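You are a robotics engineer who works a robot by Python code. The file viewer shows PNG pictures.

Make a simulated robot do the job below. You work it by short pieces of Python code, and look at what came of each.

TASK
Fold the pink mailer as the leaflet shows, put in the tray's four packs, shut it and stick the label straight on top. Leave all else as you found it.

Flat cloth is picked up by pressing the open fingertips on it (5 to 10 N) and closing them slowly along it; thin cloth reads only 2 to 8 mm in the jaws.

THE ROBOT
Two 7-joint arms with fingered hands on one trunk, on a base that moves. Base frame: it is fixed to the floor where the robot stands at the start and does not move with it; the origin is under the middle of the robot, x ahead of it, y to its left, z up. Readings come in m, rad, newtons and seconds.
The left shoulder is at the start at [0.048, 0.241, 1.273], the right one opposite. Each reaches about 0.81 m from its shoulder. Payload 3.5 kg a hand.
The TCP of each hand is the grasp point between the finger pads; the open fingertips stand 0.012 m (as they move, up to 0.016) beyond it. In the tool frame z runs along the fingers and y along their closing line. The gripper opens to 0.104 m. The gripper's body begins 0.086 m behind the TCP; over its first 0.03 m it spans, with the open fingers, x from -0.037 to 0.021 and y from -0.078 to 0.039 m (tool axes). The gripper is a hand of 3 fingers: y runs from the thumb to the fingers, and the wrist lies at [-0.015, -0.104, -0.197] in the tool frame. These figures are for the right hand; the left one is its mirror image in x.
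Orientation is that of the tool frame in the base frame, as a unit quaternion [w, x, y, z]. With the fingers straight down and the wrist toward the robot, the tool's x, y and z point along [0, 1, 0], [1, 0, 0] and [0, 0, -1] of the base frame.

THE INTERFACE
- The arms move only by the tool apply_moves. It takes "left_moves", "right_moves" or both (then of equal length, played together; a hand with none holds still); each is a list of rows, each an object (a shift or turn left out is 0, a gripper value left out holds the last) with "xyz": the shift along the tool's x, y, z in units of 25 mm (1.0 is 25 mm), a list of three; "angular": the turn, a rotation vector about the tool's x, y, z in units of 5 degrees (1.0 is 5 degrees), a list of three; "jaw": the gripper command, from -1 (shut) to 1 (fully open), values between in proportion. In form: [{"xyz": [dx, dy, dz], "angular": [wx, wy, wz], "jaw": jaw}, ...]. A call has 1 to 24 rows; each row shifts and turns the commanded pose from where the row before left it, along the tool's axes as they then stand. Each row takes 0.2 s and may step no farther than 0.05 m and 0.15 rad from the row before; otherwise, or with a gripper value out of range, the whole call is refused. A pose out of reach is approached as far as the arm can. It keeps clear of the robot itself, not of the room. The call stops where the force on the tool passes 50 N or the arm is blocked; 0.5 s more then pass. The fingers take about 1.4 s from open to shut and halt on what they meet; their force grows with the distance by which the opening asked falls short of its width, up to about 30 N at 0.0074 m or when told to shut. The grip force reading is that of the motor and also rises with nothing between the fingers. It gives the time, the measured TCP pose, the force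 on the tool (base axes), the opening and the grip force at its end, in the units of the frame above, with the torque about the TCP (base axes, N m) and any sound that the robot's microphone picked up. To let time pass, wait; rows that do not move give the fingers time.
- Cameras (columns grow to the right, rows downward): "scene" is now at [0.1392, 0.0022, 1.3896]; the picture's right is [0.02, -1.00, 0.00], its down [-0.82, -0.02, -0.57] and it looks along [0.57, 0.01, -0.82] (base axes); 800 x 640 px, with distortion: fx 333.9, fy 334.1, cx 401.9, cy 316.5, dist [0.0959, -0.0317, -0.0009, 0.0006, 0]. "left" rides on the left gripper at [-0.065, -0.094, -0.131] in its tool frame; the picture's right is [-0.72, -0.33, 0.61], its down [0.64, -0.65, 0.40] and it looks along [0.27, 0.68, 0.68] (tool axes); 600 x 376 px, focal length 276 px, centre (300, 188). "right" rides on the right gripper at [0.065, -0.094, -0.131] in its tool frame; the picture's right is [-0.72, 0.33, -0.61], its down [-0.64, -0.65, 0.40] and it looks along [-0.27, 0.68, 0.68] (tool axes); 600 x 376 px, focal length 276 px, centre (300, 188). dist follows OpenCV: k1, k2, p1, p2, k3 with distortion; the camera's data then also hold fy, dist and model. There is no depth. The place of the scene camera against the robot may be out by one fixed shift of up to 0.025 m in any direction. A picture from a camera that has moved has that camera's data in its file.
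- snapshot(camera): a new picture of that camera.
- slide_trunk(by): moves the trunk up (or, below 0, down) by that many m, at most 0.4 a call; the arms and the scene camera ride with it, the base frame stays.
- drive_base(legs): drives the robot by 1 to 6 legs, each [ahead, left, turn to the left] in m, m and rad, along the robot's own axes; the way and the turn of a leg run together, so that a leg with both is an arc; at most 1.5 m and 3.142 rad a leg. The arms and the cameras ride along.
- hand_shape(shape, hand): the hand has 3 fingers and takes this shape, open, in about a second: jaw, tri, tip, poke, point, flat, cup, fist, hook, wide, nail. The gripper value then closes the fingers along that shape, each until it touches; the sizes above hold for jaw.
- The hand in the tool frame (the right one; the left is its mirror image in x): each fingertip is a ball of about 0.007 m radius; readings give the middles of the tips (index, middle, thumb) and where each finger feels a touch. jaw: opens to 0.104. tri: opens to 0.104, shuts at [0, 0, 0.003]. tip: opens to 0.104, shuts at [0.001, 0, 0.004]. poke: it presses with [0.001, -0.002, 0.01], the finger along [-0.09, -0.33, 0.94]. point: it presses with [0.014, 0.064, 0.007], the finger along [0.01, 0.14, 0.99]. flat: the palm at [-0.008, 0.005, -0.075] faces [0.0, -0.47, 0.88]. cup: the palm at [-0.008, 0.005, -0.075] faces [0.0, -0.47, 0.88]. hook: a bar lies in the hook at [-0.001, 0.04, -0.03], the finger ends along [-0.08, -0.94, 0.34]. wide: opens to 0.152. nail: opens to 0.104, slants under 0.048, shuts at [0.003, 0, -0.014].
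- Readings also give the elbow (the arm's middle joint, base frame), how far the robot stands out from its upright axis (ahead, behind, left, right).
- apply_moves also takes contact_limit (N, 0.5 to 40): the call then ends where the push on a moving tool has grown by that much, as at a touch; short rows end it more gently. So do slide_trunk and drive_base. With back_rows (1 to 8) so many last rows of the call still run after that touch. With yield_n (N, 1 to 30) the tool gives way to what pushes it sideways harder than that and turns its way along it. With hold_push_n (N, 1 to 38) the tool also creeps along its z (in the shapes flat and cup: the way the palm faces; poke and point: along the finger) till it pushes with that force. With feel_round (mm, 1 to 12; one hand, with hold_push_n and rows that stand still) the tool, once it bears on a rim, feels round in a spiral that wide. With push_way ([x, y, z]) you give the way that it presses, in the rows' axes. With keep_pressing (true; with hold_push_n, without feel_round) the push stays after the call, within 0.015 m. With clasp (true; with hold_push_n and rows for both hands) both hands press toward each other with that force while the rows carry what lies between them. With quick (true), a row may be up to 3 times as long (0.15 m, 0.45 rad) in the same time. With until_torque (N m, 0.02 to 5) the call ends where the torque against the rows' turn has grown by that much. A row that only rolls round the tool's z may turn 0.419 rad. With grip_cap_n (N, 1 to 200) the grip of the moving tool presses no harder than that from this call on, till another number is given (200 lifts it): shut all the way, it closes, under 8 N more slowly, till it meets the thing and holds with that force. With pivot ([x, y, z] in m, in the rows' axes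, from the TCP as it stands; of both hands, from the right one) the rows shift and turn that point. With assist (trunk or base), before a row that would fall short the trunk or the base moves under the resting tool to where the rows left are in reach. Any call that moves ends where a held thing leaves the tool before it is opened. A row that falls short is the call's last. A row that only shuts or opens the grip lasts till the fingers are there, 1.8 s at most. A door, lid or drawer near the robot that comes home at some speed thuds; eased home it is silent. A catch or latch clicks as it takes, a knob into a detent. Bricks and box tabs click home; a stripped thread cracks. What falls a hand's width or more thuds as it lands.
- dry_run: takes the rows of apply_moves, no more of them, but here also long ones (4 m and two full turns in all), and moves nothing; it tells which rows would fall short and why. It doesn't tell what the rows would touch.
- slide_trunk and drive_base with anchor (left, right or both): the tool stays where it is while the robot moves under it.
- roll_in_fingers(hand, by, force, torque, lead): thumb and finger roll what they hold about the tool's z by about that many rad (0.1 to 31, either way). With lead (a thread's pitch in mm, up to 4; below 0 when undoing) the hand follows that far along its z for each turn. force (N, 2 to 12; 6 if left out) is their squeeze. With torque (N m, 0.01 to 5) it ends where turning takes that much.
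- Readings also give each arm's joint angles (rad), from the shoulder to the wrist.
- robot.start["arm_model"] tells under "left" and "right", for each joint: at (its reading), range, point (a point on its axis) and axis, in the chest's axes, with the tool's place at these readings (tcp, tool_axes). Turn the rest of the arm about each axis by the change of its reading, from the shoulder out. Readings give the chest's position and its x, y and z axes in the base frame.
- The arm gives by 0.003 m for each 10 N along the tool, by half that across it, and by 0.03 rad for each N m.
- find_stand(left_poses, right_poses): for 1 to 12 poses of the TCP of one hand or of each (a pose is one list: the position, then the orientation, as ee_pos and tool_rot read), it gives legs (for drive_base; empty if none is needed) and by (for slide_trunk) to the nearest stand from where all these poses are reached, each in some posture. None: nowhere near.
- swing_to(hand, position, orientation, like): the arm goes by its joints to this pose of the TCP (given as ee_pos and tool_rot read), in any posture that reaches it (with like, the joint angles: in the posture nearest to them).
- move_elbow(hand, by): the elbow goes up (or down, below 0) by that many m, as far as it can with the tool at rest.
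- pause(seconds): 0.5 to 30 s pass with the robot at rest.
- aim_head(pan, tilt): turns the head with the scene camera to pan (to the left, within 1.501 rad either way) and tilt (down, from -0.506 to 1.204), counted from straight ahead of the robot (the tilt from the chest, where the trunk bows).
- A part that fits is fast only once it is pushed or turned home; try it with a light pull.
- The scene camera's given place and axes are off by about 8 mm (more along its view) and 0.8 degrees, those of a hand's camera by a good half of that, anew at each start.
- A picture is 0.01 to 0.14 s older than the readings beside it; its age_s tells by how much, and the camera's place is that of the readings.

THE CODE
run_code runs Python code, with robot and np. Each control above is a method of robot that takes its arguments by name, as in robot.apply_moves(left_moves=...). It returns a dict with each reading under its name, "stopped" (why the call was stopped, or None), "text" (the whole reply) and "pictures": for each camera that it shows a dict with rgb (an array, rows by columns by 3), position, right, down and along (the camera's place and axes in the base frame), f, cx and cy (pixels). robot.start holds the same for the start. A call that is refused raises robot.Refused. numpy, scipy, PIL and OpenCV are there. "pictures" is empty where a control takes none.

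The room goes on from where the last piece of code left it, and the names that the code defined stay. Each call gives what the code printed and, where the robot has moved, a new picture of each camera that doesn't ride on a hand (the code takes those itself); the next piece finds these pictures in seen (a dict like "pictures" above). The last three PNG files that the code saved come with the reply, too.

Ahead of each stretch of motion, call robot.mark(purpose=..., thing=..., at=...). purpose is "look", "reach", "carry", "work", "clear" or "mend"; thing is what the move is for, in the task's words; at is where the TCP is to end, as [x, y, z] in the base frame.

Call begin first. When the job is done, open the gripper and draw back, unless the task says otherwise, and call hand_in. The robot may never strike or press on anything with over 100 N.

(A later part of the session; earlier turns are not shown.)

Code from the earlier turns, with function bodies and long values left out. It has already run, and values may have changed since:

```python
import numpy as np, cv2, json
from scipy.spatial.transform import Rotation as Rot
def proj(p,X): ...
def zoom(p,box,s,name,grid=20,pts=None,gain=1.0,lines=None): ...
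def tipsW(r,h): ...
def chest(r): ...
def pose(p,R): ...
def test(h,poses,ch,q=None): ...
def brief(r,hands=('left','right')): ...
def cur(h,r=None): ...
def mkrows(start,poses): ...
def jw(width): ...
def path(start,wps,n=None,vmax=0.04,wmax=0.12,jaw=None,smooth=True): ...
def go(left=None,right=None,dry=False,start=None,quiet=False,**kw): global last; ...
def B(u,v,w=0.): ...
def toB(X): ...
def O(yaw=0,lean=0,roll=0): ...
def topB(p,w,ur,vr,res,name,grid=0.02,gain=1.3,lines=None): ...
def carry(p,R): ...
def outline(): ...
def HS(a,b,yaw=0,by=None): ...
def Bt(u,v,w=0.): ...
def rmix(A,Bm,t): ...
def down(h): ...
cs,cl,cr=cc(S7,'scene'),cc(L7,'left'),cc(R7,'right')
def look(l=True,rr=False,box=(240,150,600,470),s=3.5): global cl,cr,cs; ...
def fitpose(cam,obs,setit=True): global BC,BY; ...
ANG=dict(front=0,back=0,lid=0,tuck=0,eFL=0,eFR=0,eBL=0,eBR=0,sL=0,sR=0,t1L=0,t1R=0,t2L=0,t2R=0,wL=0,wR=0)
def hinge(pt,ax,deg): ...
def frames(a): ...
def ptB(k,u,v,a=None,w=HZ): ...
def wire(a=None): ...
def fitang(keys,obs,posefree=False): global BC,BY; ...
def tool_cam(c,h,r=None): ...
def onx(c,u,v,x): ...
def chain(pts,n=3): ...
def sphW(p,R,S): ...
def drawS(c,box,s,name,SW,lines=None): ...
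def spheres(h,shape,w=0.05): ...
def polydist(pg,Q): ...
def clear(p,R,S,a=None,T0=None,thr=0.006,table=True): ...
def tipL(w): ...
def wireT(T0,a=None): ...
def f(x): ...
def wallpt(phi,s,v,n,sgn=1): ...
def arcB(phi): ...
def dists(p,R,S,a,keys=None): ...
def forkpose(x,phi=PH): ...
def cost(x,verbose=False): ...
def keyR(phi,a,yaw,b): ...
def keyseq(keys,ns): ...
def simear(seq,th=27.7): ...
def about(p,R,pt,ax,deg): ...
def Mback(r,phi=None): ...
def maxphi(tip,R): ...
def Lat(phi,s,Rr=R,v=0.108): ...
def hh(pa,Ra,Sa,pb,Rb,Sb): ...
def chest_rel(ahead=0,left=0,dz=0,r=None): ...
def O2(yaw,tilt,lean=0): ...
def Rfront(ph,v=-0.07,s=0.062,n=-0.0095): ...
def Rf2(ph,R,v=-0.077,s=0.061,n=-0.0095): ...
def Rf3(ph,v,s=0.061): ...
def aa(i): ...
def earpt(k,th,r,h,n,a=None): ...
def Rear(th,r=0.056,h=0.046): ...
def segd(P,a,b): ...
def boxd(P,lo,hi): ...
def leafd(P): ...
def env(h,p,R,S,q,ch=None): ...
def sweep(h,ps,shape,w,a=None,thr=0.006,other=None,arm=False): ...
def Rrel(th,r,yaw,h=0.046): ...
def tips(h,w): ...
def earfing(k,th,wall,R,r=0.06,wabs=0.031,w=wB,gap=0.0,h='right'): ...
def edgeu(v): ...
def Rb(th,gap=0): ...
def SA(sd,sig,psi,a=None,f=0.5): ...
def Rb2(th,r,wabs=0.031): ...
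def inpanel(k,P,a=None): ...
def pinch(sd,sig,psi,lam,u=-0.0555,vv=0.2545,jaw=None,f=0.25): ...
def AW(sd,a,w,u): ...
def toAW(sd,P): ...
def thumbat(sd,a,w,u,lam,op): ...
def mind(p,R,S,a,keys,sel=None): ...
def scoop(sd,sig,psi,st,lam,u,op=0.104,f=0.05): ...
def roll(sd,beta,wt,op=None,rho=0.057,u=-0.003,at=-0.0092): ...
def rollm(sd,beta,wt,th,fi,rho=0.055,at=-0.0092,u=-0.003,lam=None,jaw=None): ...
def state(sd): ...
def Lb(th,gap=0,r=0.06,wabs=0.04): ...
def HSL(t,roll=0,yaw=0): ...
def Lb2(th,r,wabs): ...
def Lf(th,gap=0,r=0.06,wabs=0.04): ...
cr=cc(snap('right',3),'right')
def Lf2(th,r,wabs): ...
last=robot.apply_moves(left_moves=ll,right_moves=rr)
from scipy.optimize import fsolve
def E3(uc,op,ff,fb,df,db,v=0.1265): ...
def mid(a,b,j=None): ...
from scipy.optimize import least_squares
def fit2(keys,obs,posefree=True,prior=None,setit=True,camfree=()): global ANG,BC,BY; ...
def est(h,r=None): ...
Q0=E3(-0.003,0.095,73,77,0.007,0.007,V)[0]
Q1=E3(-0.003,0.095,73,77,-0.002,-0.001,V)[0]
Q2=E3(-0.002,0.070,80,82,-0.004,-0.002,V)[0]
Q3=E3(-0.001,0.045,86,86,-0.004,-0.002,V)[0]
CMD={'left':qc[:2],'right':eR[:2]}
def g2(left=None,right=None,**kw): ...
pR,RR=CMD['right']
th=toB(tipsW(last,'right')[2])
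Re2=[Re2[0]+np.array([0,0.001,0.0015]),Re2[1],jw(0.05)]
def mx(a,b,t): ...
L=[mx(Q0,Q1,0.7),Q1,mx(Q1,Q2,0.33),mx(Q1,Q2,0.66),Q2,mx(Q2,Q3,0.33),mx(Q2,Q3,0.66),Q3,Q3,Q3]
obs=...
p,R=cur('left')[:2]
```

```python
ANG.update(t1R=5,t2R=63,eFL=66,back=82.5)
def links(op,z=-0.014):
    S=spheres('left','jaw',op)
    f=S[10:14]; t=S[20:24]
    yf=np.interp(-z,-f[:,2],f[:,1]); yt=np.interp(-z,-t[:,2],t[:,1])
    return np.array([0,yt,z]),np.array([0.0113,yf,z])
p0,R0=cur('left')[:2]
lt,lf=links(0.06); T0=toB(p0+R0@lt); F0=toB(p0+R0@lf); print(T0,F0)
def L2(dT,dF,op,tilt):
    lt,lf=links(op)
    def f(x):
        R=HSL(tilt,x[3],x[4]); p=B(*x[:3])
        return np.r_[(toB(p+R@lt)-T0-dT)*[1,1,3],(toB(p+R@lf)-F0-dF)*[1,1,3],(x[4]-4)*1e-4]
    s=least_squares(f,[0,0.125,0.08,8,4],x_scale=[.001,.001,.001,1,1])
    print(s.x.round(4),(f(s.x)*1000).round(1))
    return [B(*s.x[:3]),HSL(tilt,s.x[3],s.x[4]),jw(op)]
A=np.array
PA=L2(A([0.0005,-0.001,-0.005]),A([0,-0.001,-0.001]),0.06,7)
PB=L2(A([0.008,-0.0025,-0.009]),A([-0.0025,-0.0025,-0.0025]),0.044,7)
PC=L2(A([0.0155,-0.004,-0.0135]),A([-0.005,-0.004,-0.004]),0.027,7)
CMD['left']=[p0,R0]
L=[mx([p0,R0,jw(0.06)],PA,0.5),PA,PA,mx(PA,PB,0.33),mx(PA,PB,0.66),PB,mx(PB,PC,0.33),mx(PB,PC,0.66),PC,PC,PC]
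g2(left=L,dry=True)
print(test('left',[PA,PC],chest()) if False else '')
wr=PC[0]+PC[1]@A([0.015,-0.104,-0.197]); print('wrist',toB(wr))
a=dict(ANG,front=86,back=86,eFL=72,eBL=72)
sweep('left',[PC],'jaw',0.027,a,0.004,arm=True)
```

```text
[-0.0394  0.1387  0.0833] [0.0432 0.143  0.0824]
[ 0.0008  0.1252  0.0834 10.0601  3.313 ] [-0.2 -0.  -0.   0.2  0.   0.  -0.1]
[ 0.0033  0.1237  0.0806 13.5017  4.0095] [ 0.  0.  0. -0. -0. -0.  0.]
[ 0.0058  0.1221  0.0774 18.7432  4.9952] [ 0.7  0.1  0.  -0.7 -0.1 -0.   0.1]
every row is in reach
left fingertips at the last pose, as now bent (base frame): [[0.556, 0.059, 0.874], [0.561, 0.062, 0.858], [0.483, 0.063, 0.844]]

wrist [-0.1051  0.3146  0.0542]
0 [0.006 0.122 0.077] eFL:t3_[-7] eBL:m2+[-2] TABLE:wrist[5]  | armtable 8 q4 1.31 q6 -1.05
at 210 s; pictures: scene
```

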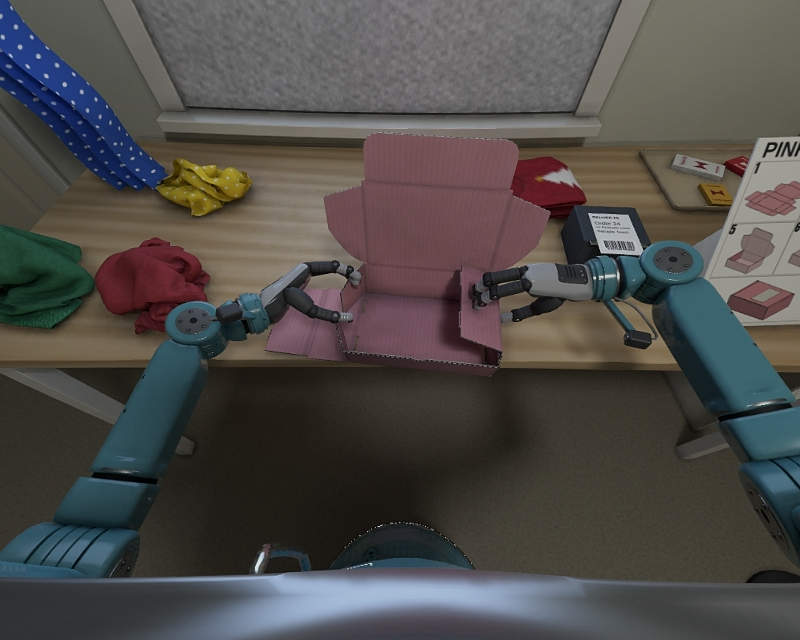

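```python
PA=L2(A([0.0005,-0.0015,-0.005]),A([0,-0.0015,-0.001]),0.06,10)
PB=L2(A([0.008,-0.0035,-0.009]),A([-0.0025,-0.0035,-0.0025]),0.044,11)
PC=L2(A([0.0155,-0.005,-0.0135]),A([-0.005,-0.005,-0.004]),0.027,12)
L=[mx([p0,R0,jw(0.06)],PA,0.6),PA,mx(PA,PB,0.2),mx(PA,PB,0.6),PB,mx(PB,PC,0.33),mx(PB,PC,0.66),PC,PC,PC]
sweep('left',[PC],'jaw',0.027,a,0.004,arm=True)
robot.mark(purpose="work",thing="front and back wall of the pink mailer",at=[float(x) for x in PC[0]])
g2(left=L)
def tch(h):
    p,R=cur(h)[:2]
    print(h,'touch',[None if t is None else toB(p+R@np.array(t)).round(4).tolist() for t in last[h+'_touch']],'tips',[toB(t).round(4).tolist() for t in tipsW(last,h)],last[h+'_fingertips'])
tch('left'); state('R')
look(True,True,box=(300,220,540,400),s=5.5)
```

```text
[ 0.0009  0.1245  0.0827 10.0774  3.4292] [-0.2 -0.  -0.   0.2  0.   0.  -0.1]
[ 0.0034  0.1225  0.0796 13.5519  4.3271] [ 0.  0.  0. -0. -0. -0.  0.]
[ 0.006   0.1209  0.0761 18.8634  5.7133] [ 0.7  0.1  0.  -0.7 -0.1 -0.   0.2]
0 [0.006 0.121 0.076] eFL:t3_[-7] eBL:m2+[-2]  | armtable 24 q4 1.39 q6 -0.98
t 212.2 stopped: stopped in row 8 (left hand): the held thing left the tool; the commanded pose is now the measured one
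left [0.5229 0.0657 0.8597] [0.51, 0.616, 0.471, -0.373] F [1.6, 1.1, 5.5] M [0.07, 0.05, -0.06] w 0.0233 gf 0.0 q [0.288, 0.213, -0.091, 1.414, 1.824, -0.916, -0.394]
  * left_touch [None, [0.0181, 0.0327, -0.0057], [0.0067, -0.0326, -0.0168]]
  * right_touch [None, [-0.0066, 0.031, 0.0121], None]
  * left joints allow a turn about the tool's z of [0.873, -2.967]
  * stopped in row 8 (left hand) the held thing left the tool; the commanded pose is now the measured one
left touch [None, [0.0423, 0.1319, 0.0729], [-0.0244, 0.1382, 0.0678]] tips [[0.0254, 0.1168, 0.09], [0.0314, 0.12, 0.0742], [-0.0098, 0.1194, 0.0748]] [[-0.0057, 0.0207, 0.0041], [0.0114, 0.0222, 0.0047], [-0.0002, -0.0172, 0.0015]]
thumb [-0.0104  0.0667 -0.0037] fingers [ 0.0408  0.1084 -0.0041] rho 0.0487 beta 53 tool y [0.0324, 0.0325, -0.0335] F [0.1, -0.7, 0.1] gf 0.0 [None, [-0.0066, 0.031, 0.0121], None]
at 213 s; pictures: scene, a.png, b.png, c.png
```

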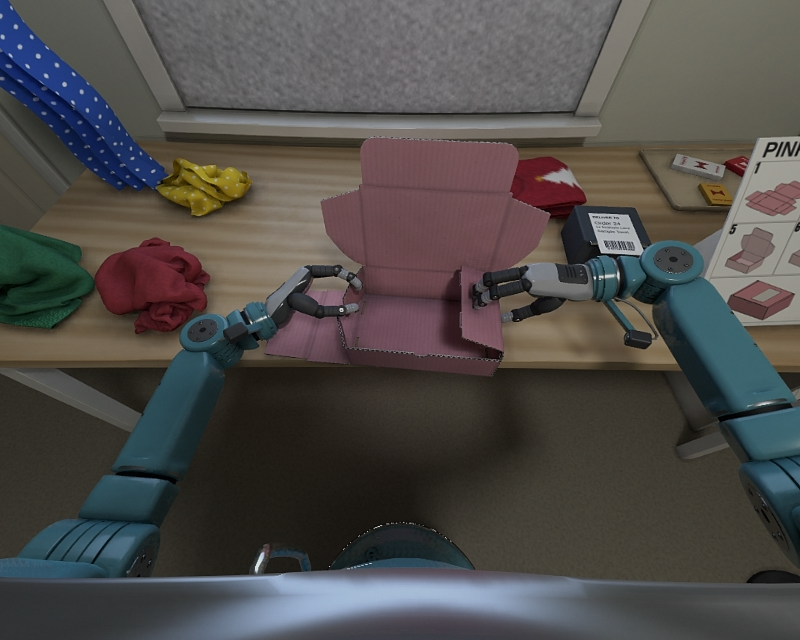

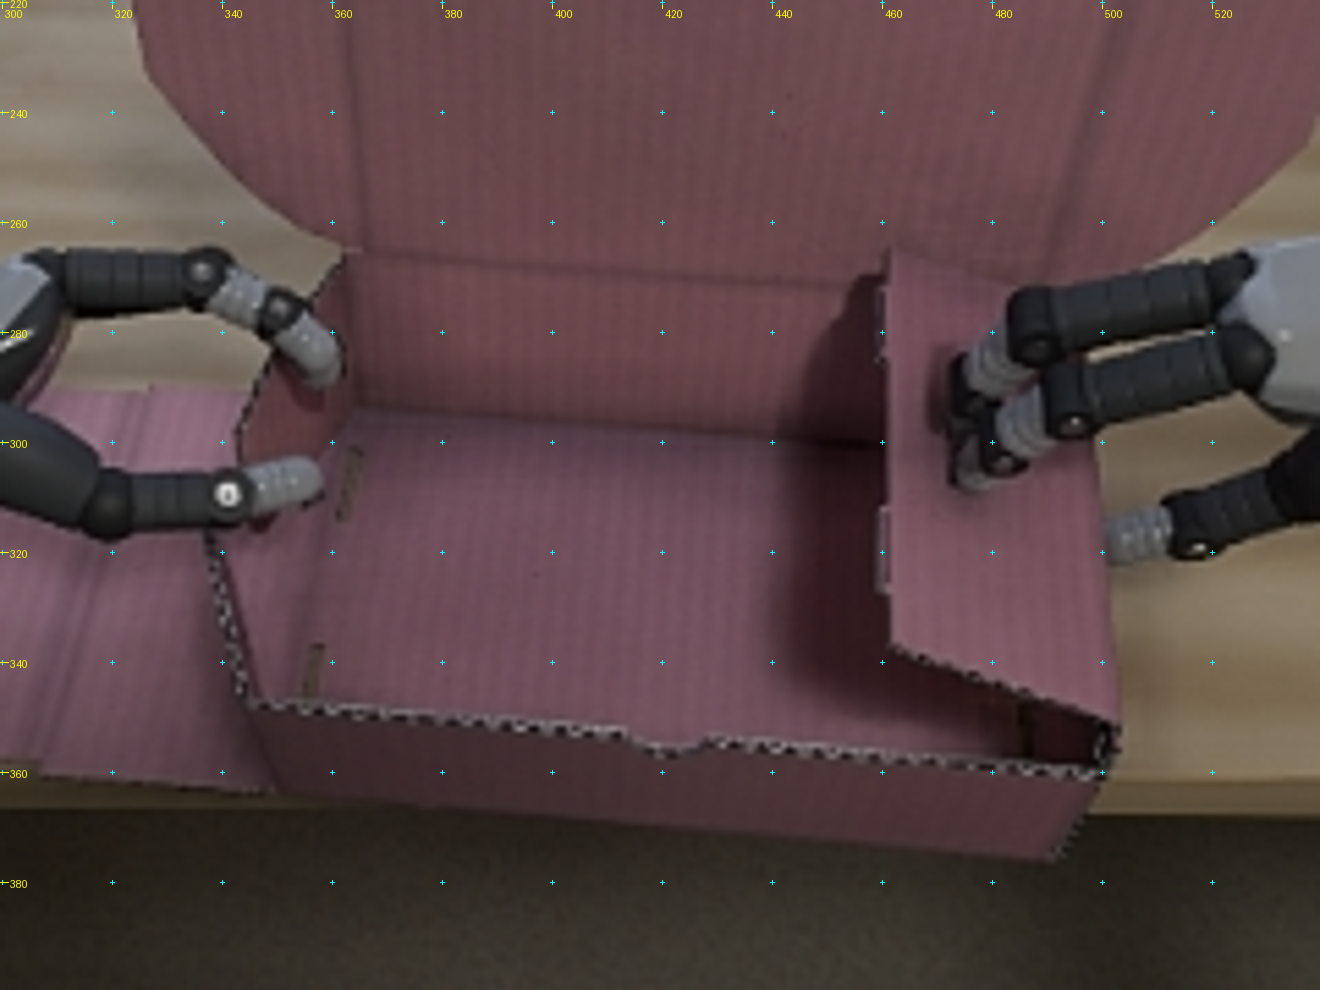

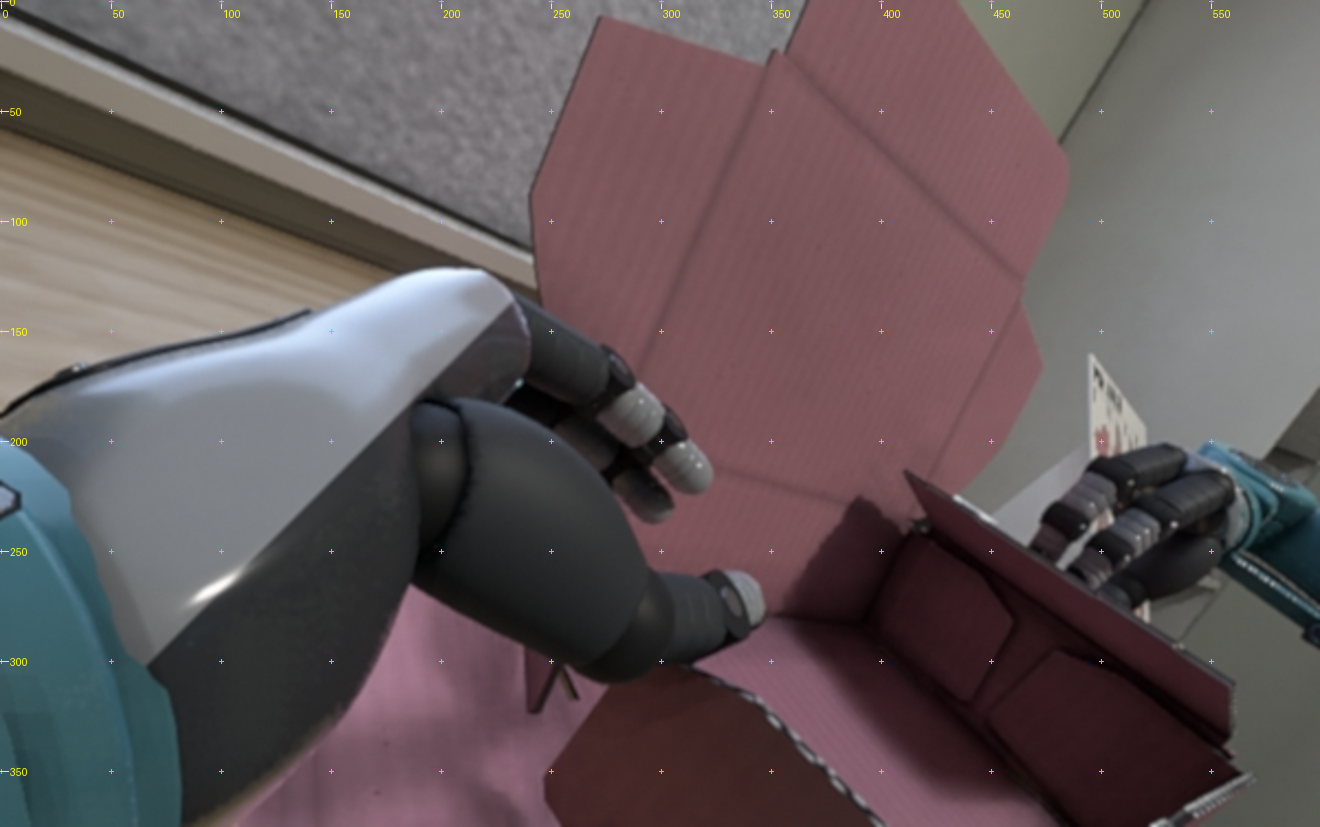

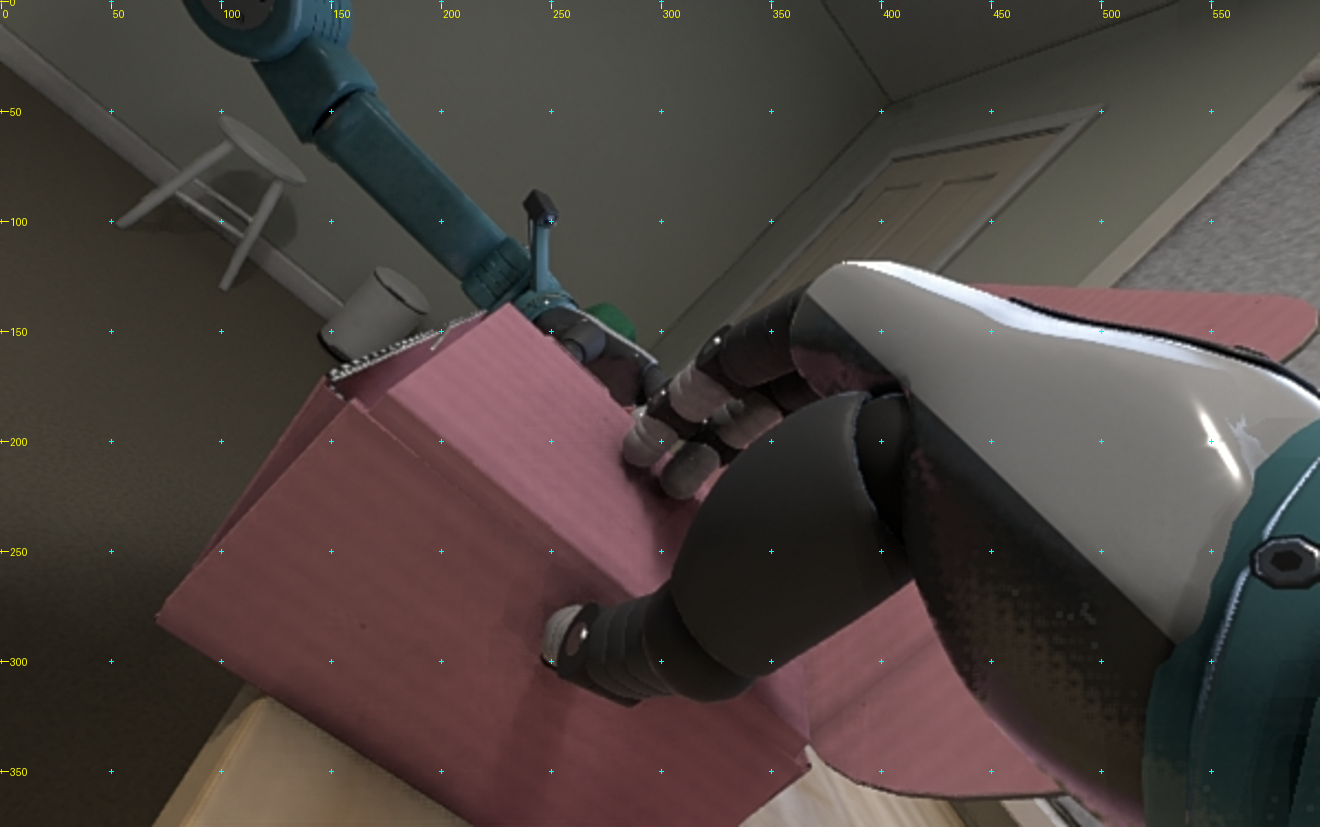

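```python
obs=[(cs,'front',-0.1525,0.1193,344.5,347.5),(cs,'front',-0.1525,-0.1193,500,360),(cs,'floor',-0.08,-0.123,491,375.8),(cs,'floor',-0.08,0.121,350,364),
(cs,'back',0.1505,0.1193,362.3,264.8),(cs,'floor',0.0787,0.1193,364,293.5),(cs,'t2R',-0.0737,-0.273,461,337),(cs,'t2R',0.0737,-0.273,461.3,265),(cs,'sR',-0.08,-0.1955,502.5,351),
(cr,'floor',-0.08,-0.123,71,281),(cr,'front',-0.1525,-0.1193,149,170.5),(cr,'sR',-0.08,-0.1955,159.5,181),(cr,'t2R',-0.0737,-0.273,231,138),(cr,'sR',0.08,-0.1955,368,348),
(cl,'t2R',0.0737,-0.273,411,214),(cl,'front',-0.1525,-0.1193,568,353),(cl,'lid',0.304,0.111,351,22),(cl,'lid',0.304,-0.111,464,125)]
fit2(['front','back','sR','t1R','t2R'],obs,prior={'t1R':(5,1)})
tch('left'); state('R')
```

```text
{'front': np.float64(81.7), 'back': np.float64(83.5), 'sR': np.float64(88.9), 't1R': np.float64(5.1), 't2R': np.float64(64.6)} [ 0.5055 -0.0541  0.78  ] -2.85 res [-0.3 -0.3 -0.   0.8 -0.   0.  -0.3 -0.8 -0.  -0.2  0.8 -0.8  1.5 -0.1  0.3 -1.   0.6  4.5  1.7 -0.8 -0.3 -0.2  0.2  4.8 -1.7  1.2 -6.9 -0.3 -0.7
 -3.1  2.2 -3.5  0.7  1.4 -1.2  4.2  0.1]
left touch [None, [0.0473, 0.1303, 0.0729], [-0.0193, 0.138, 0.0678]] tips [[0.0301, 0.1155, 0.09], [0.0361, 0.1186, 0.0742], [-0.0051, 0.1188, 0.0748]] [[-0.0057, 0.0207, 0.0041], [0.0114, 0.0222, 0.0047], [-0.0002, -0.0172, 0.0015]]
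thumb [-0.011   0.0667 -0.0042] fingers [ 0.0402  0.1084 -0.0035] rho 0.0482 beta 52 tool y [0.0324, 0.0325, -0.0335] F [0.1, -0.7, 0.1] gf 0.0 [None, [-0.0066, 0.031, 0.0121], None]
at 213 s; pictures: none, as the robot has not moved
```

```python
CMD['left']=list(cur('left')[:2]); CMD['right']=list(cur('right')[:2])
p0,R0=CMD['left']
lt,lf=links(0.027); T0=toB(p0+R0@lt); F0=toB(p0+R0@lf)
PD=L2(A([0.0025,-0.0005,-0.0035]),A([-0.0015,-0.0005,-0.002]),0.021,12)
def RP(sd,beta,wt,d=None,rho=None,at=-0.0092,u=-0.003,jaw=None,th=None):
    """thumb centre at (at,wt); finger centre on the circle round the top hinge"""
    b=np.radians(beta); T=A([at,wt])
    if rho is None:
        rho=fsolve(lambda r:np.linalg.norm(A([0.002+r[0]*np.sin(b),0.079+r[0]*np.cos(b)])-T)-d,[0.052])[0]
    F=A([0.002+rho*np.sin(b),0.079+rho*np.cos(b)]); dd=F-T; d=np.linalg.norm(dd)
    lam=np.degrees(np.arctan2(dd[1],dd[0]))
    o=thumbat(sd,at,wt,u,lam,d-0.016)
    print('beta',beta,'rho %.4f lam %.1f op %.4f'%(rho,lam,d-0.016),F.round(4))
    return [o[0],o[1],jw(d-0.016) if jaw is None else jaw]
J=jw(0.05)
S1=[RP('R',b,wt,d=0.066,jaw=J) for b,wt in ((58,0.065),(66,0.063),(75,0.060),(84,0.057),(92,0.054),(100,0.051))]
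for q in (S1[0],S1[-1]): print([np.round(toAW('R',q[0]+q[1]@A(t)),4) for t in last['right_fingertips']])
print(np.degrees(Rot.from_matrix(CMD['right'][1].T@S1[0][1]).as_rotvec()), S1[0][0]-CMD['right'][0])
g2(right=S1,dry=True)
```

```text
[ 0.0119  0.12    0.0768 19.0685  4.7044] [ 0.   0.   0.  -0.  -0.  -0.   0.1]
beta 58 rho 0.0488 lam 37.2 op 0.0500 [0.0434 0.1049]
beta 66 rho 0.0485 lam 32.8 op 0.0500 [0.0463 0.0987]
beta 75 rho 0.0484 lam 28.5 op 0.0500 [0.0488 0.0915]
beta 84 rho 0.0492 lam 24.3 op 0.0500 [0.051  0.0841]
beta 92 rho 0.0506 lam 20.6 op 0.0500 [0.0526 0.0772]
beta 100 rho 0.0529 lam 16.6 op 0.0500 [0.0541 0.0698]
[array([ 0.0441,  0.1029, -0.0084]), array([0.0435, 0.1038, 0.0082]), array([-0.0092,  0.0642, -0.0033])]
[array([ 0.0541,  0.0677, -0.0084]), array([0.0538, 0.0688, 0.0082]), array([-0.0095,  0.0503, -0.0033])]
[2.6553 0.654  2.2029] [ 0.0023  0.0028 -0.0036]
every row is in reach
right fingertips at the last pose, as now bent (base frame): [[0.493, -0.123, 0.849], [0.51, -0.123, 0.848], [0.496, -0.185, 0.831]]
at 213 s; pictures: scene
```

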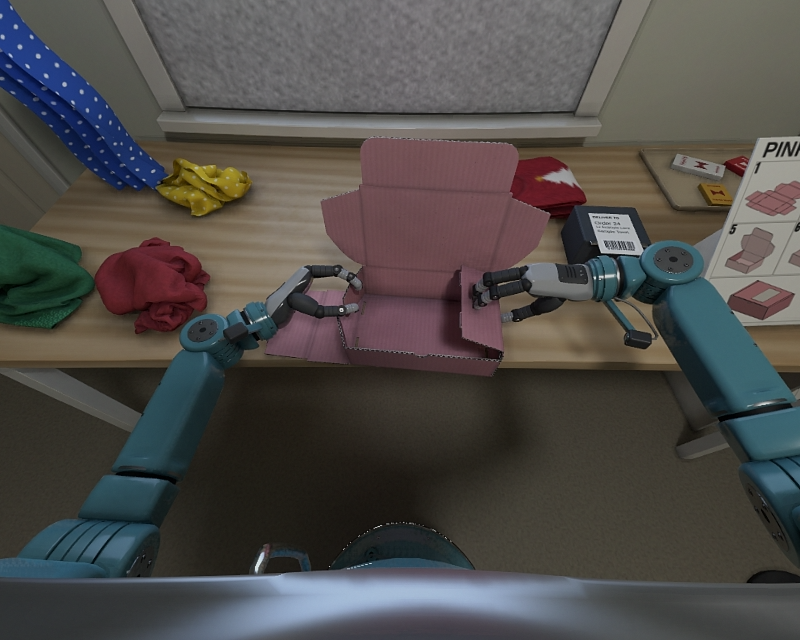

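```python
robot.mark(purpose="work",thing="right inner wall of the pink mailer",at=[float(x) for x in S1[-1][0]])
g2(left=[PD],right=S1,contact_limit=10)
tch('left'); state('R')
look(True,True,box=(300,220,540,400),s=5.5)
```

```text
t 213.7 stopped: stopped in row 4 (left hand): the held thing left the tool; the commanded pose is now the measured one
left [0.522  0.0658 0.8562] [0.518, 0.627, 0.459, -0.358] F [2.3, 1.1, 4.0] M [0.07, 0.0, -0.09] w 0.0192 gf 0.1 q [0.291, 0.216, -0.103, 1.389, 1.873, -0.916, -0.478]
right [ 0.4976 -0.1598  0.8634] [0.005, 0.024, 0.956, 0.291] F [-0.3, -1.3, -0.2] M [0.02, -0.02, -0.03] w 0.0499 gf 0.0 q [0.564, 0.527, -0.335, 1.477, 1.789, -1.323, -1.304]
  * left_touch [None, [0.0179, 0.0337, -0.0078], [0.0067, -0.0352, -0.0276]]
  * right_touch [None, [-0.0116, 0.0311, 0.0112], [-0.0001, -0.0286, 0.0067]]
  * left joints allow a turn about the tool's z of [0.873, -2.967]
  * right joints allow a turn about the tool's z of [2.618, -2.094]
  * stopped in row 4 (left hand) the held thing left the tool; the commanded pose is now the measured one
left touch [None, [0.0474, 0.1323, 0.0721], [-0.0228, 0.1488, 0.0644]] tips [[0.0254, 0.1154, 0.0863], [0.034, 0.1173, 0.0715], [-0.0048, 0.1177, 0.0702]] [[-0.0058, 0.0173, 0.004], [0.011, 0.0207, 0.0059], [0.0001, -0.0164, 0.0029]]
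thumb [-0.009   0.0622 -0.0024] fingers [0.0464 0.0978 0.0003] rho 0.0482 beta 67 tool y [0.0324, 0.0325, -0.0334] F [-0.3, -1.3, -0.2] gf 0.0 [None, [-0.0116, 0.0311, 0.0112], [-0.0001, -0.0286, 0.0067]]
at 214 s; pictures: scene, a.png, b.png, c.png
```

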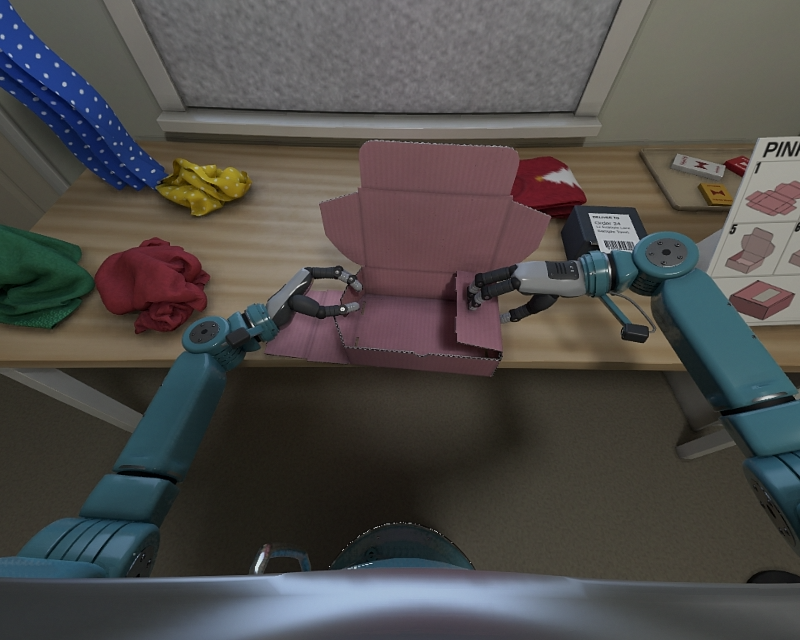

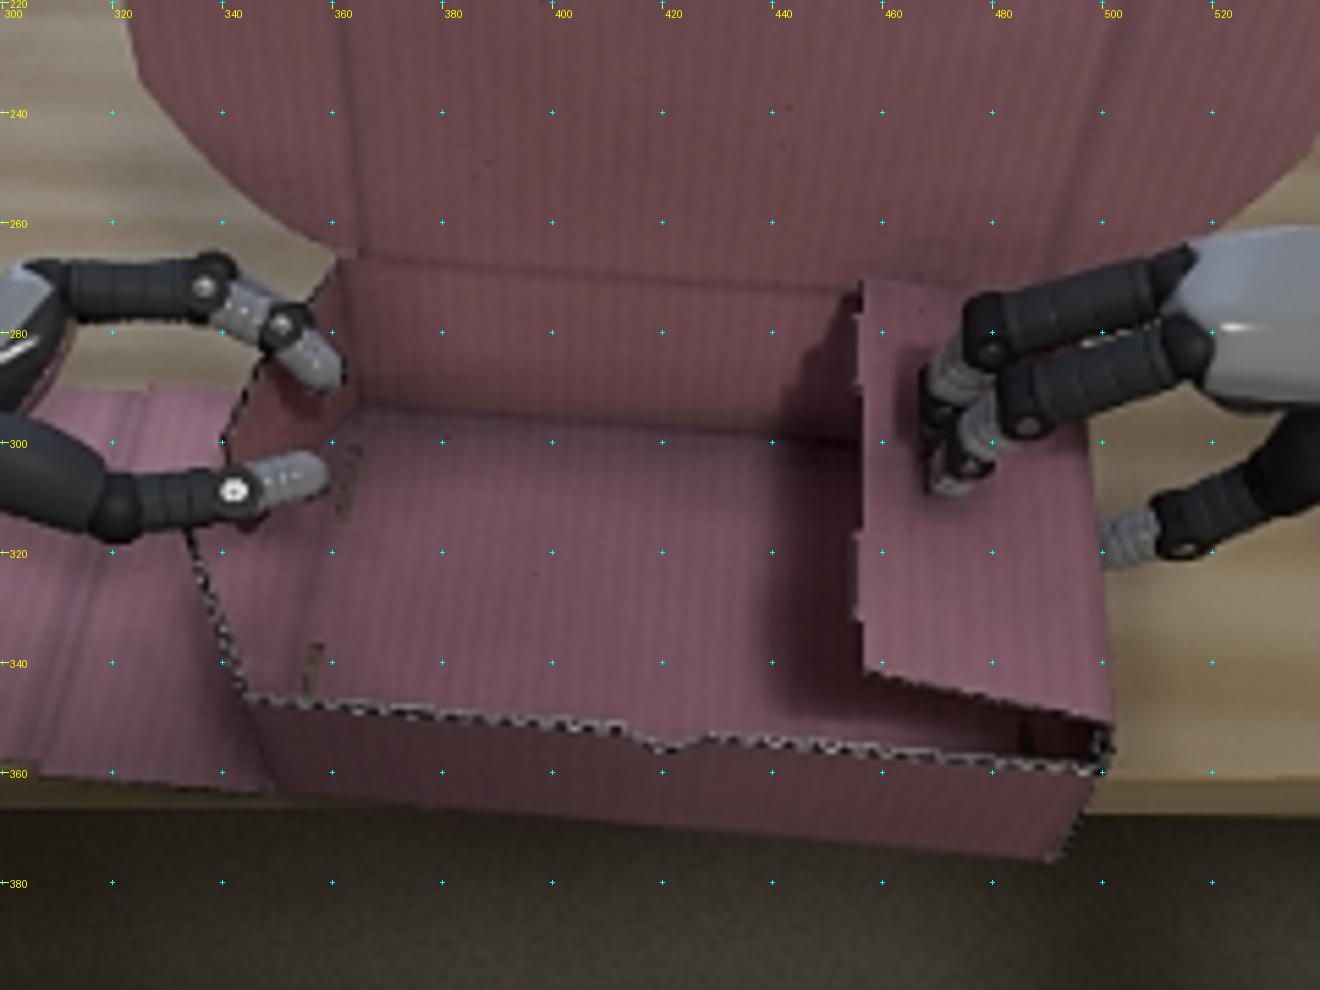

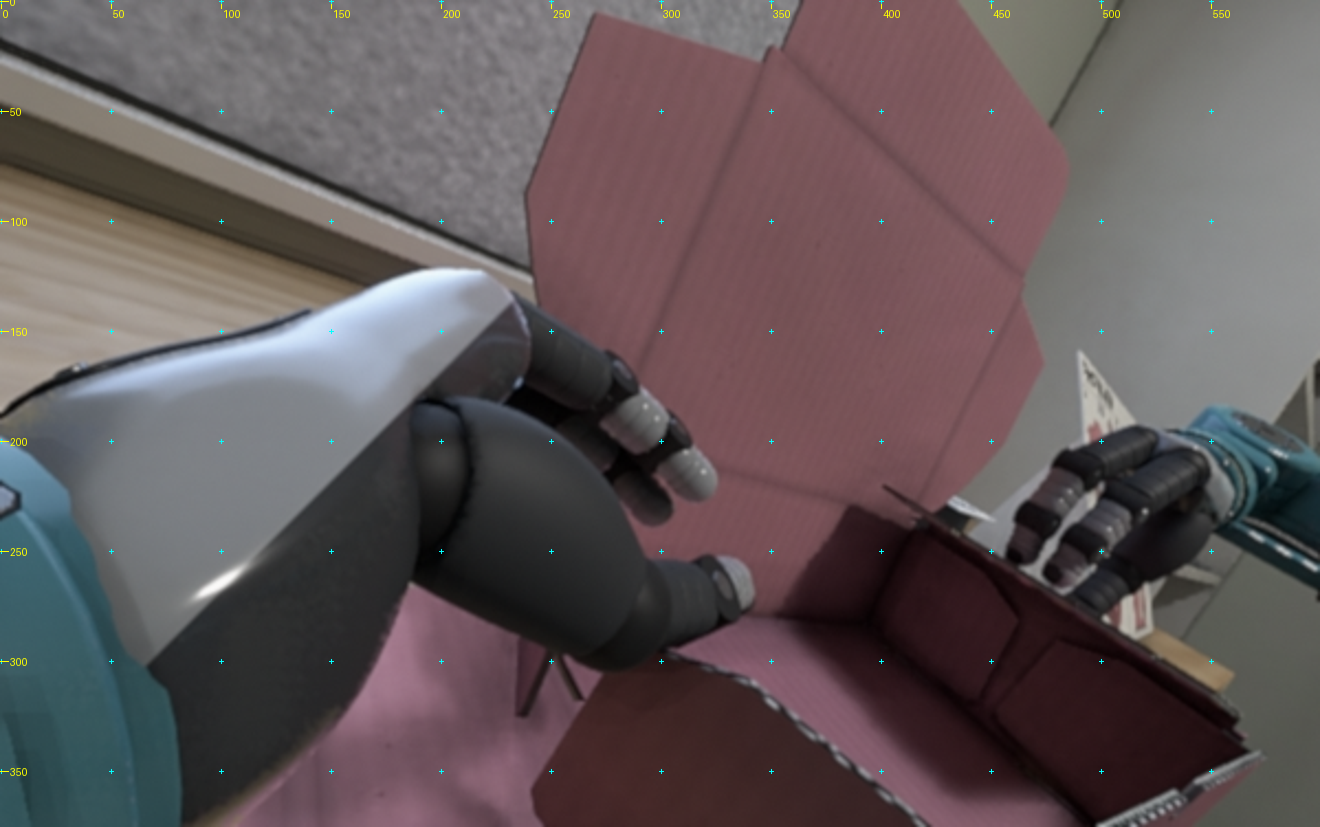

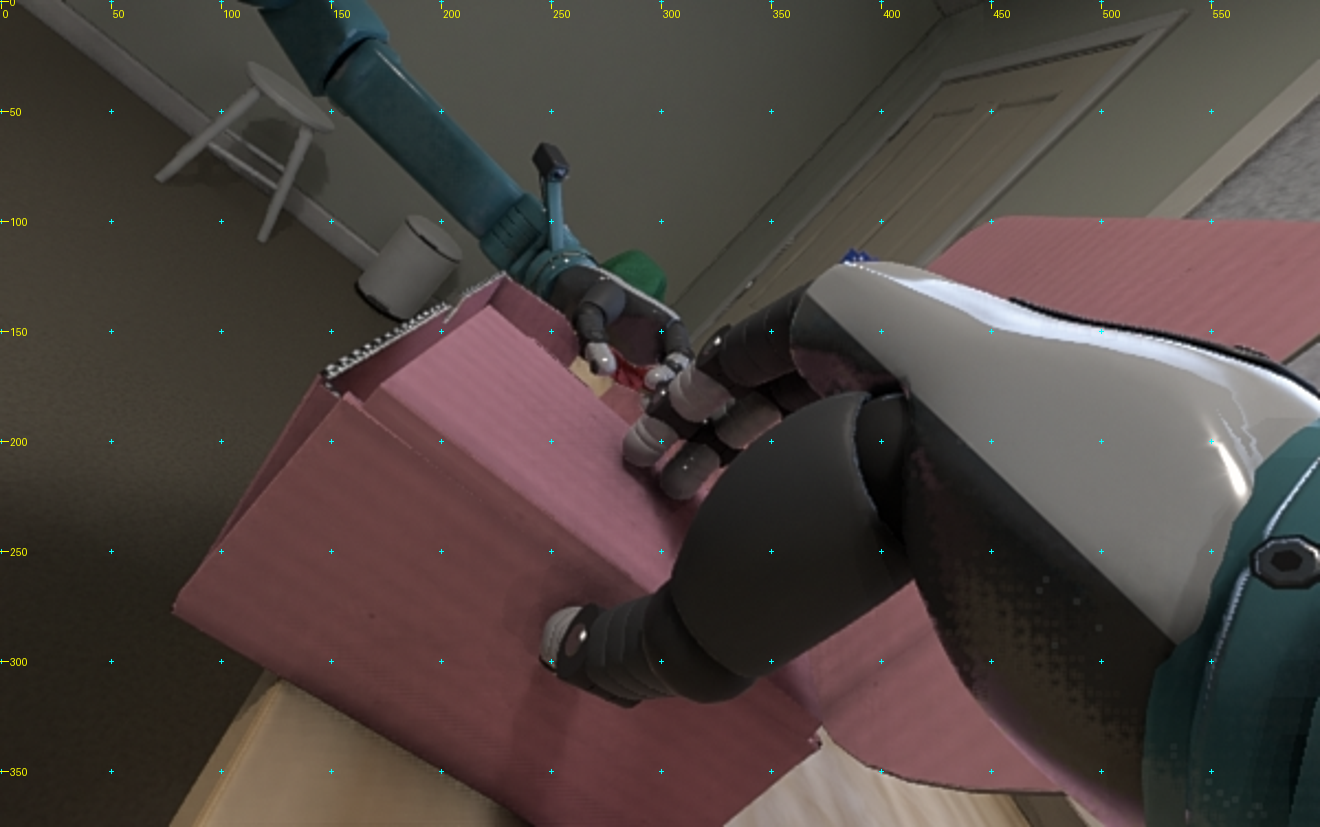

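```python
CMD['left']=list(cur('left')[:2]); CMD['right']=list(cur('right')[:2])
g2(right=S1[2:],contact_limit=10)
tch('left'); state('R')
look(True,True,box=(300,220,540,400),s=5.5)
```

```text
t 215.2 stopped: None
right [ 0.4977 -0.1551  0.8465] [0.006, 0.025, 0.989, 0.144] F [0.3, -1.1, 1.9] M [-0.03, 0.03, 0.0] w 0.0499 gf 0.1 q [0.661, 0.557, -0.497, 1.583, 1.52, -1.307, -1.068]
  * left_touch [None, [0.0188, 0.0325, -0.01], [0.0059, -0.0382, -0.0313]]
  * right_touch [None, [-0.0107, 0.0324, 0.0111], [-0.0001, -0.0253, 0.0058]]
  * right joints allow a turn about the tool's z of [2.443, -2.269]
left touch [None, [0.0463, 0.1342, 0.0713], [-0.0262, 0.152, 0.0651]] tips [[0.0253, 0.1151, 0.0862], [0.0312, 0.1194, 0.0714], [-0.0076, 0.1164, 0.0698]] [[-0.0058, 0.0173, 0.004], [0.0107, 0.0182, 0.0033], [-0.0006, -0.0191, 0.0038]]
thumb [-0.0091  0.054  -0.0032] fingers [0.0542 0.0718 0.0003] rho 0.0527 beta 98 tool y [0.0324, 0.0329, -0.0331] F [0.3, -1.1, 1.9] gf 0.1 [None, [-0.0107, 0.0324, 0.0111], [-0.0001, -0.0253, 0.0058]]
at 215 s; pictures: scene, a.png, b.png, c.png
```

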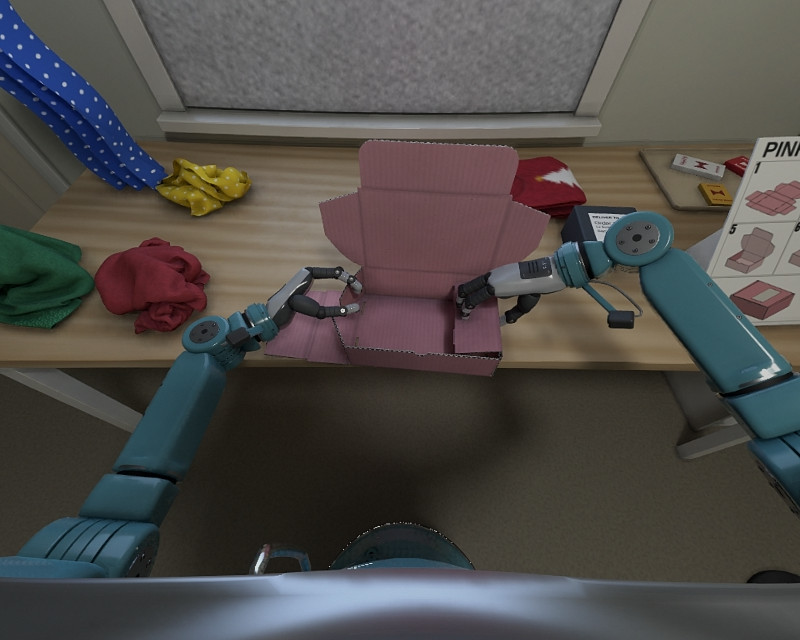

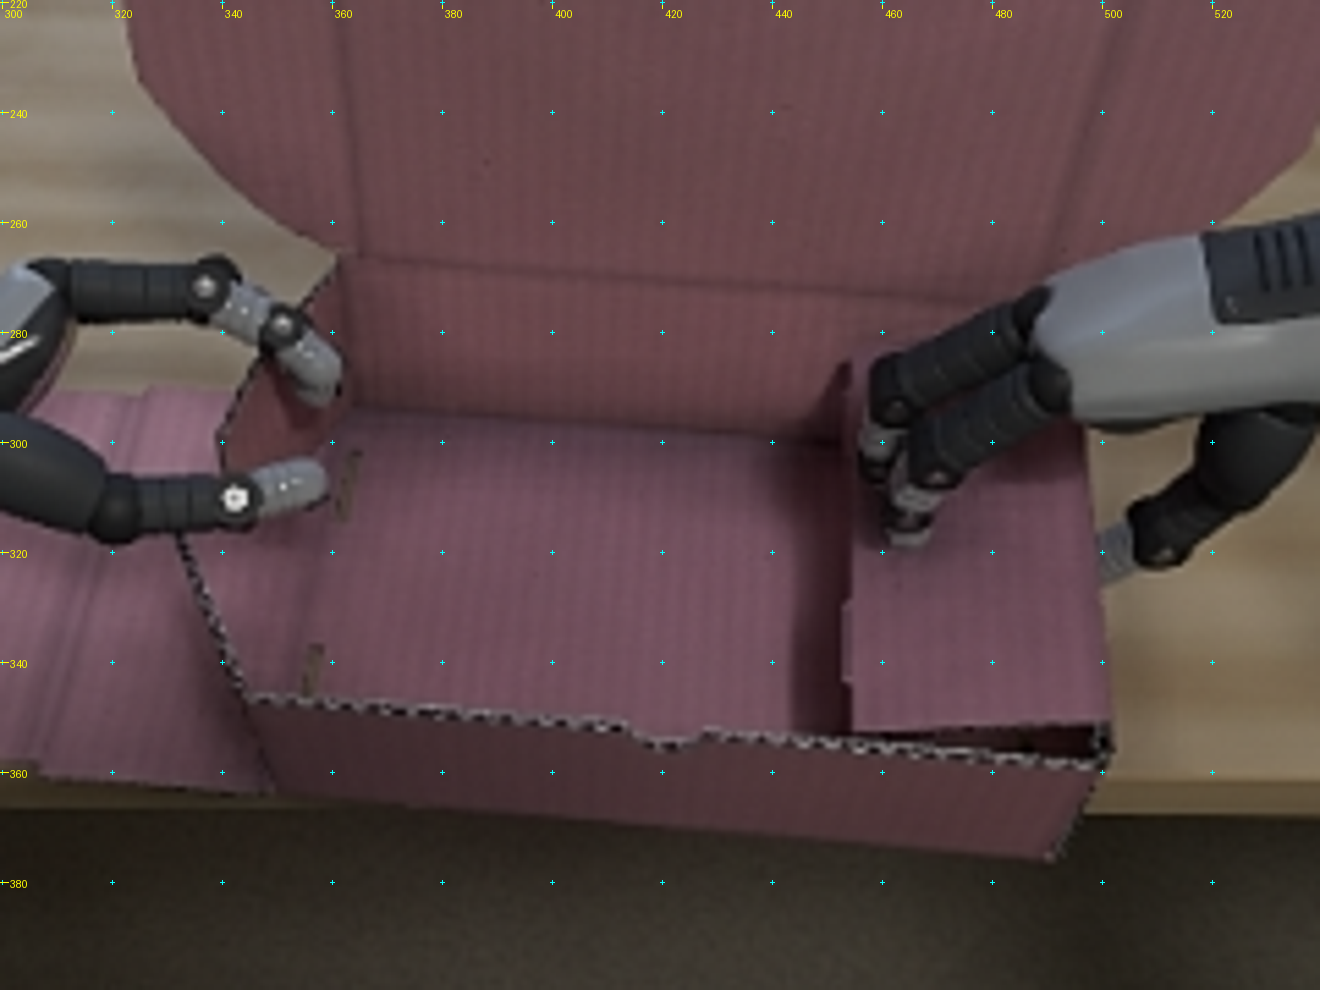

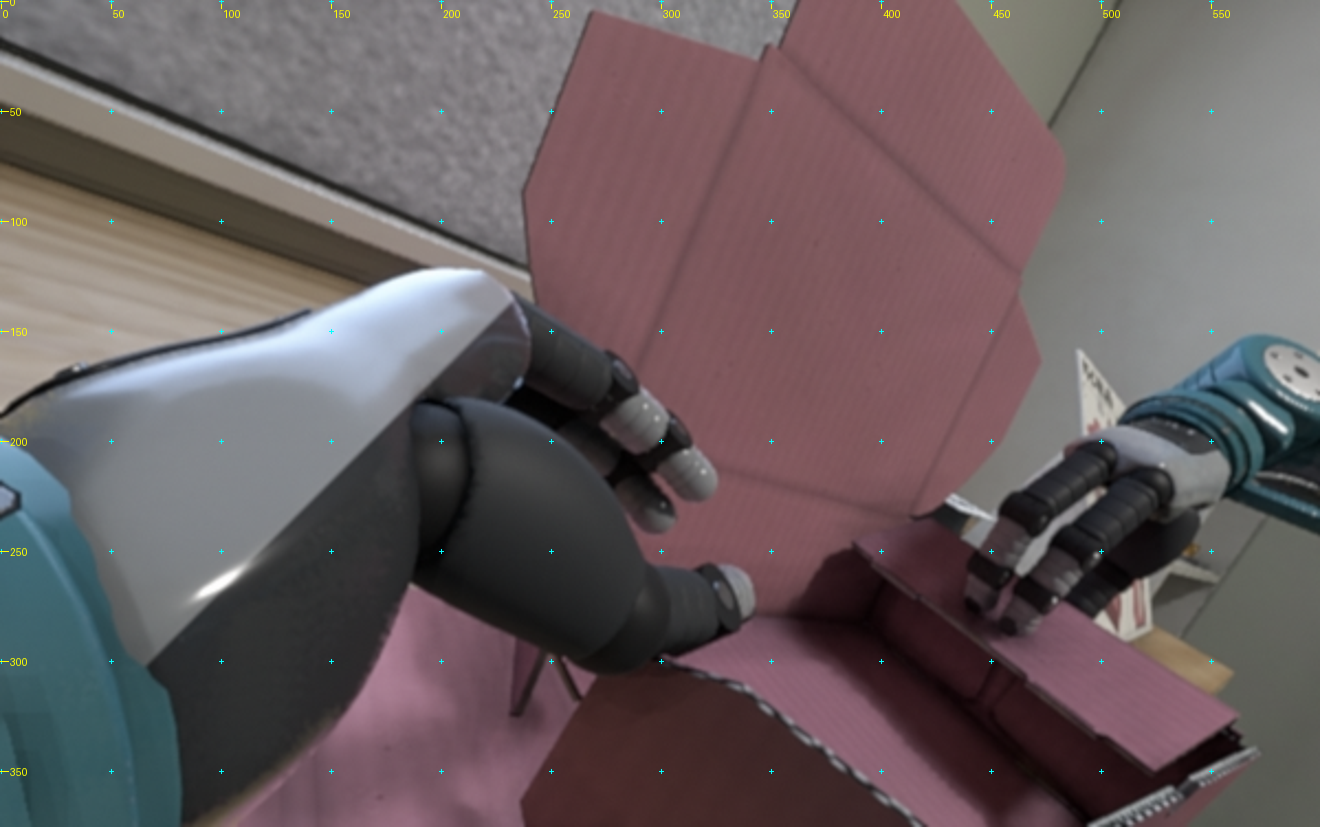

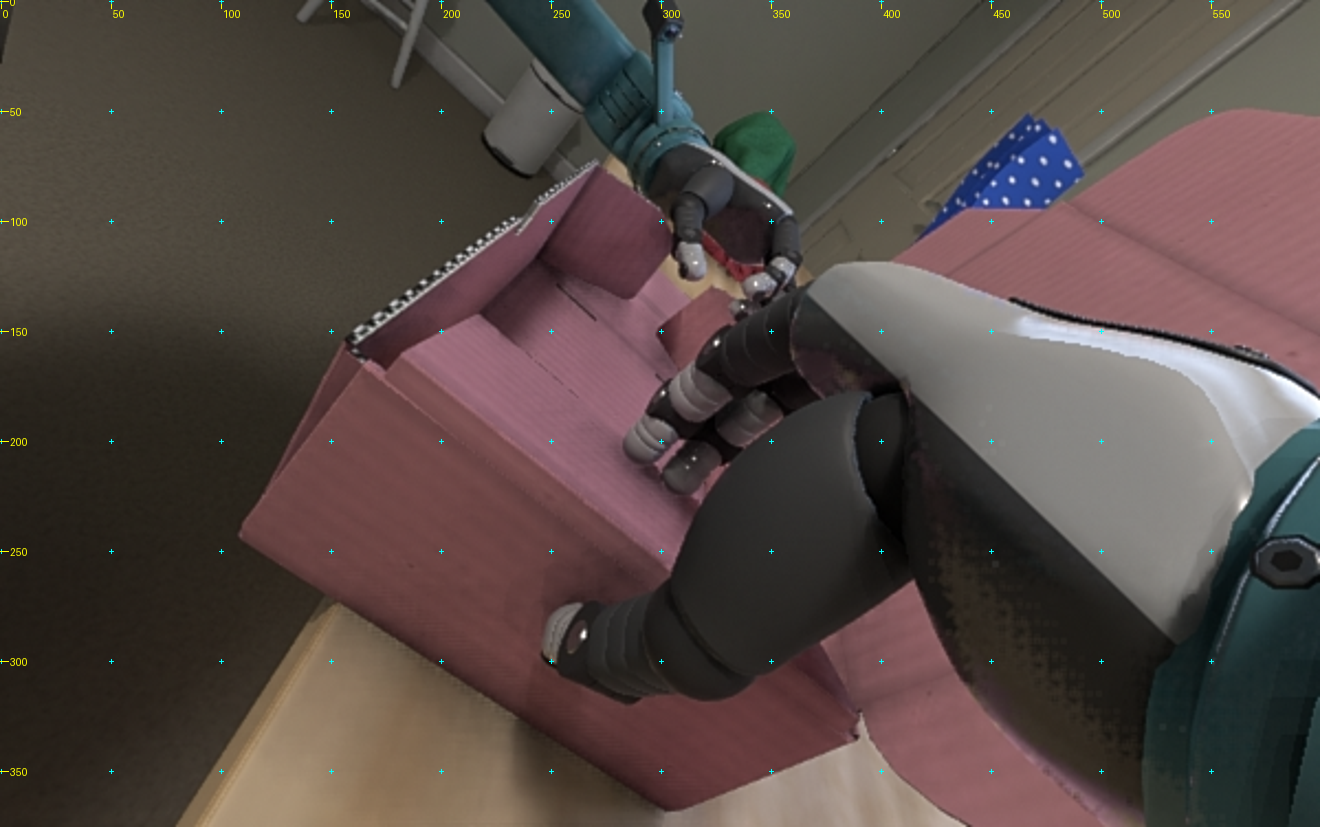

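```python
S2=[RP('R',b,wt,rho=r) for b,wt,r in ((108,0.049,0.053),(116,0.046,0.053),(124,0.042,0.052),(132,0.039,0.0515),(140,0.036,0.051),(147,0.034,0.0505),(154,0.032,0.05))]
g2(right=S2+[S2[-1]]*2,contact_limit=12,grip_cap_n=15)
tch('left'); state('R')
look(True,True,box=(300,220,540,400),s=5.5)
```

```text
beta 108 rho 0.0530 lam 12.5 op 0.0471 [0.0524 0.0626]
beta 116 rho 0.0530 lam 9.4 op 0.0436 [0.0496 0.0558]
beta 124 rho 0.0520 lam 8.3 op 0.0389 [0.0451 0.0499]
beta 132 rho 0.0515 lam 6.4 op 0.0338 [0.0403 0.0445]
beta 140 rho 0.0510 lam 5.1 op 0.0282 [0.0348 0.0399]
beta 147 rho 0.0505 lam 3.9 op 0.0228 [0.0295 0.0366]
beta 154 rho 0.0500 lam 3.6 op 0.0172 [0.0239 0.0341]
t 217.5 stopped: None
right [ 0.4979 -0.17    0.8181] [0.001, 0.025, 0.999, 0.032] F [0.8, 1.3, 4.9] M [0.07, 0.02, 0.0] w 0.0278 gf 10.6 q [0.723, 0.56, -0.614, 1.588, 1.34, -1.351, -0.958]
  * left_mean force [0.19, 0.57, 2.51]
  * left_touch [None, [0.0181, 0.0324, -0.0103], [0.0065, -0.0381, -0.0316]]
  * right_mean force [0.75, 1.93, 4.03]
  * right_touch [[0.0065, 0.0161, 0.0052], [-0.0111, 0.0157, 0.006], [0.0006, -0.0114, 0.0024]]
  * right joints allow a turn about the tool's z of [2.618, -2.443]
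left touch [None, [0.0458, 0.1341, 0.0712], [-0.0262, 0.152, 0.064]] tips [[0.0251, 0.1148, 0.0855], [0.031, 0.1191, 0.0707], [-0.0078, 0.116, 0.0692]] [[-0.0058, 0.0173, 0.004], [0.0107, 0.0182, 0.0033], [-0.0006, -0.0191, 0.0038]]
thumb [-0.0105  0.0351 -0.0023] fingers [0.0276 0.0353 0.0005] rho 0.0507 beta 150 tool y [0.02, 0.0212, -0.0175] F [0.8, 1.3, 4.9] gf 10.6 [[0.0065, 0.0161, 0.0052], [-0.0111, 0.0157, 0.006], [0.0006, -0.0114, 0.0024]]
at 218 s; pictures: scene, a.png, b.png, c.png
```

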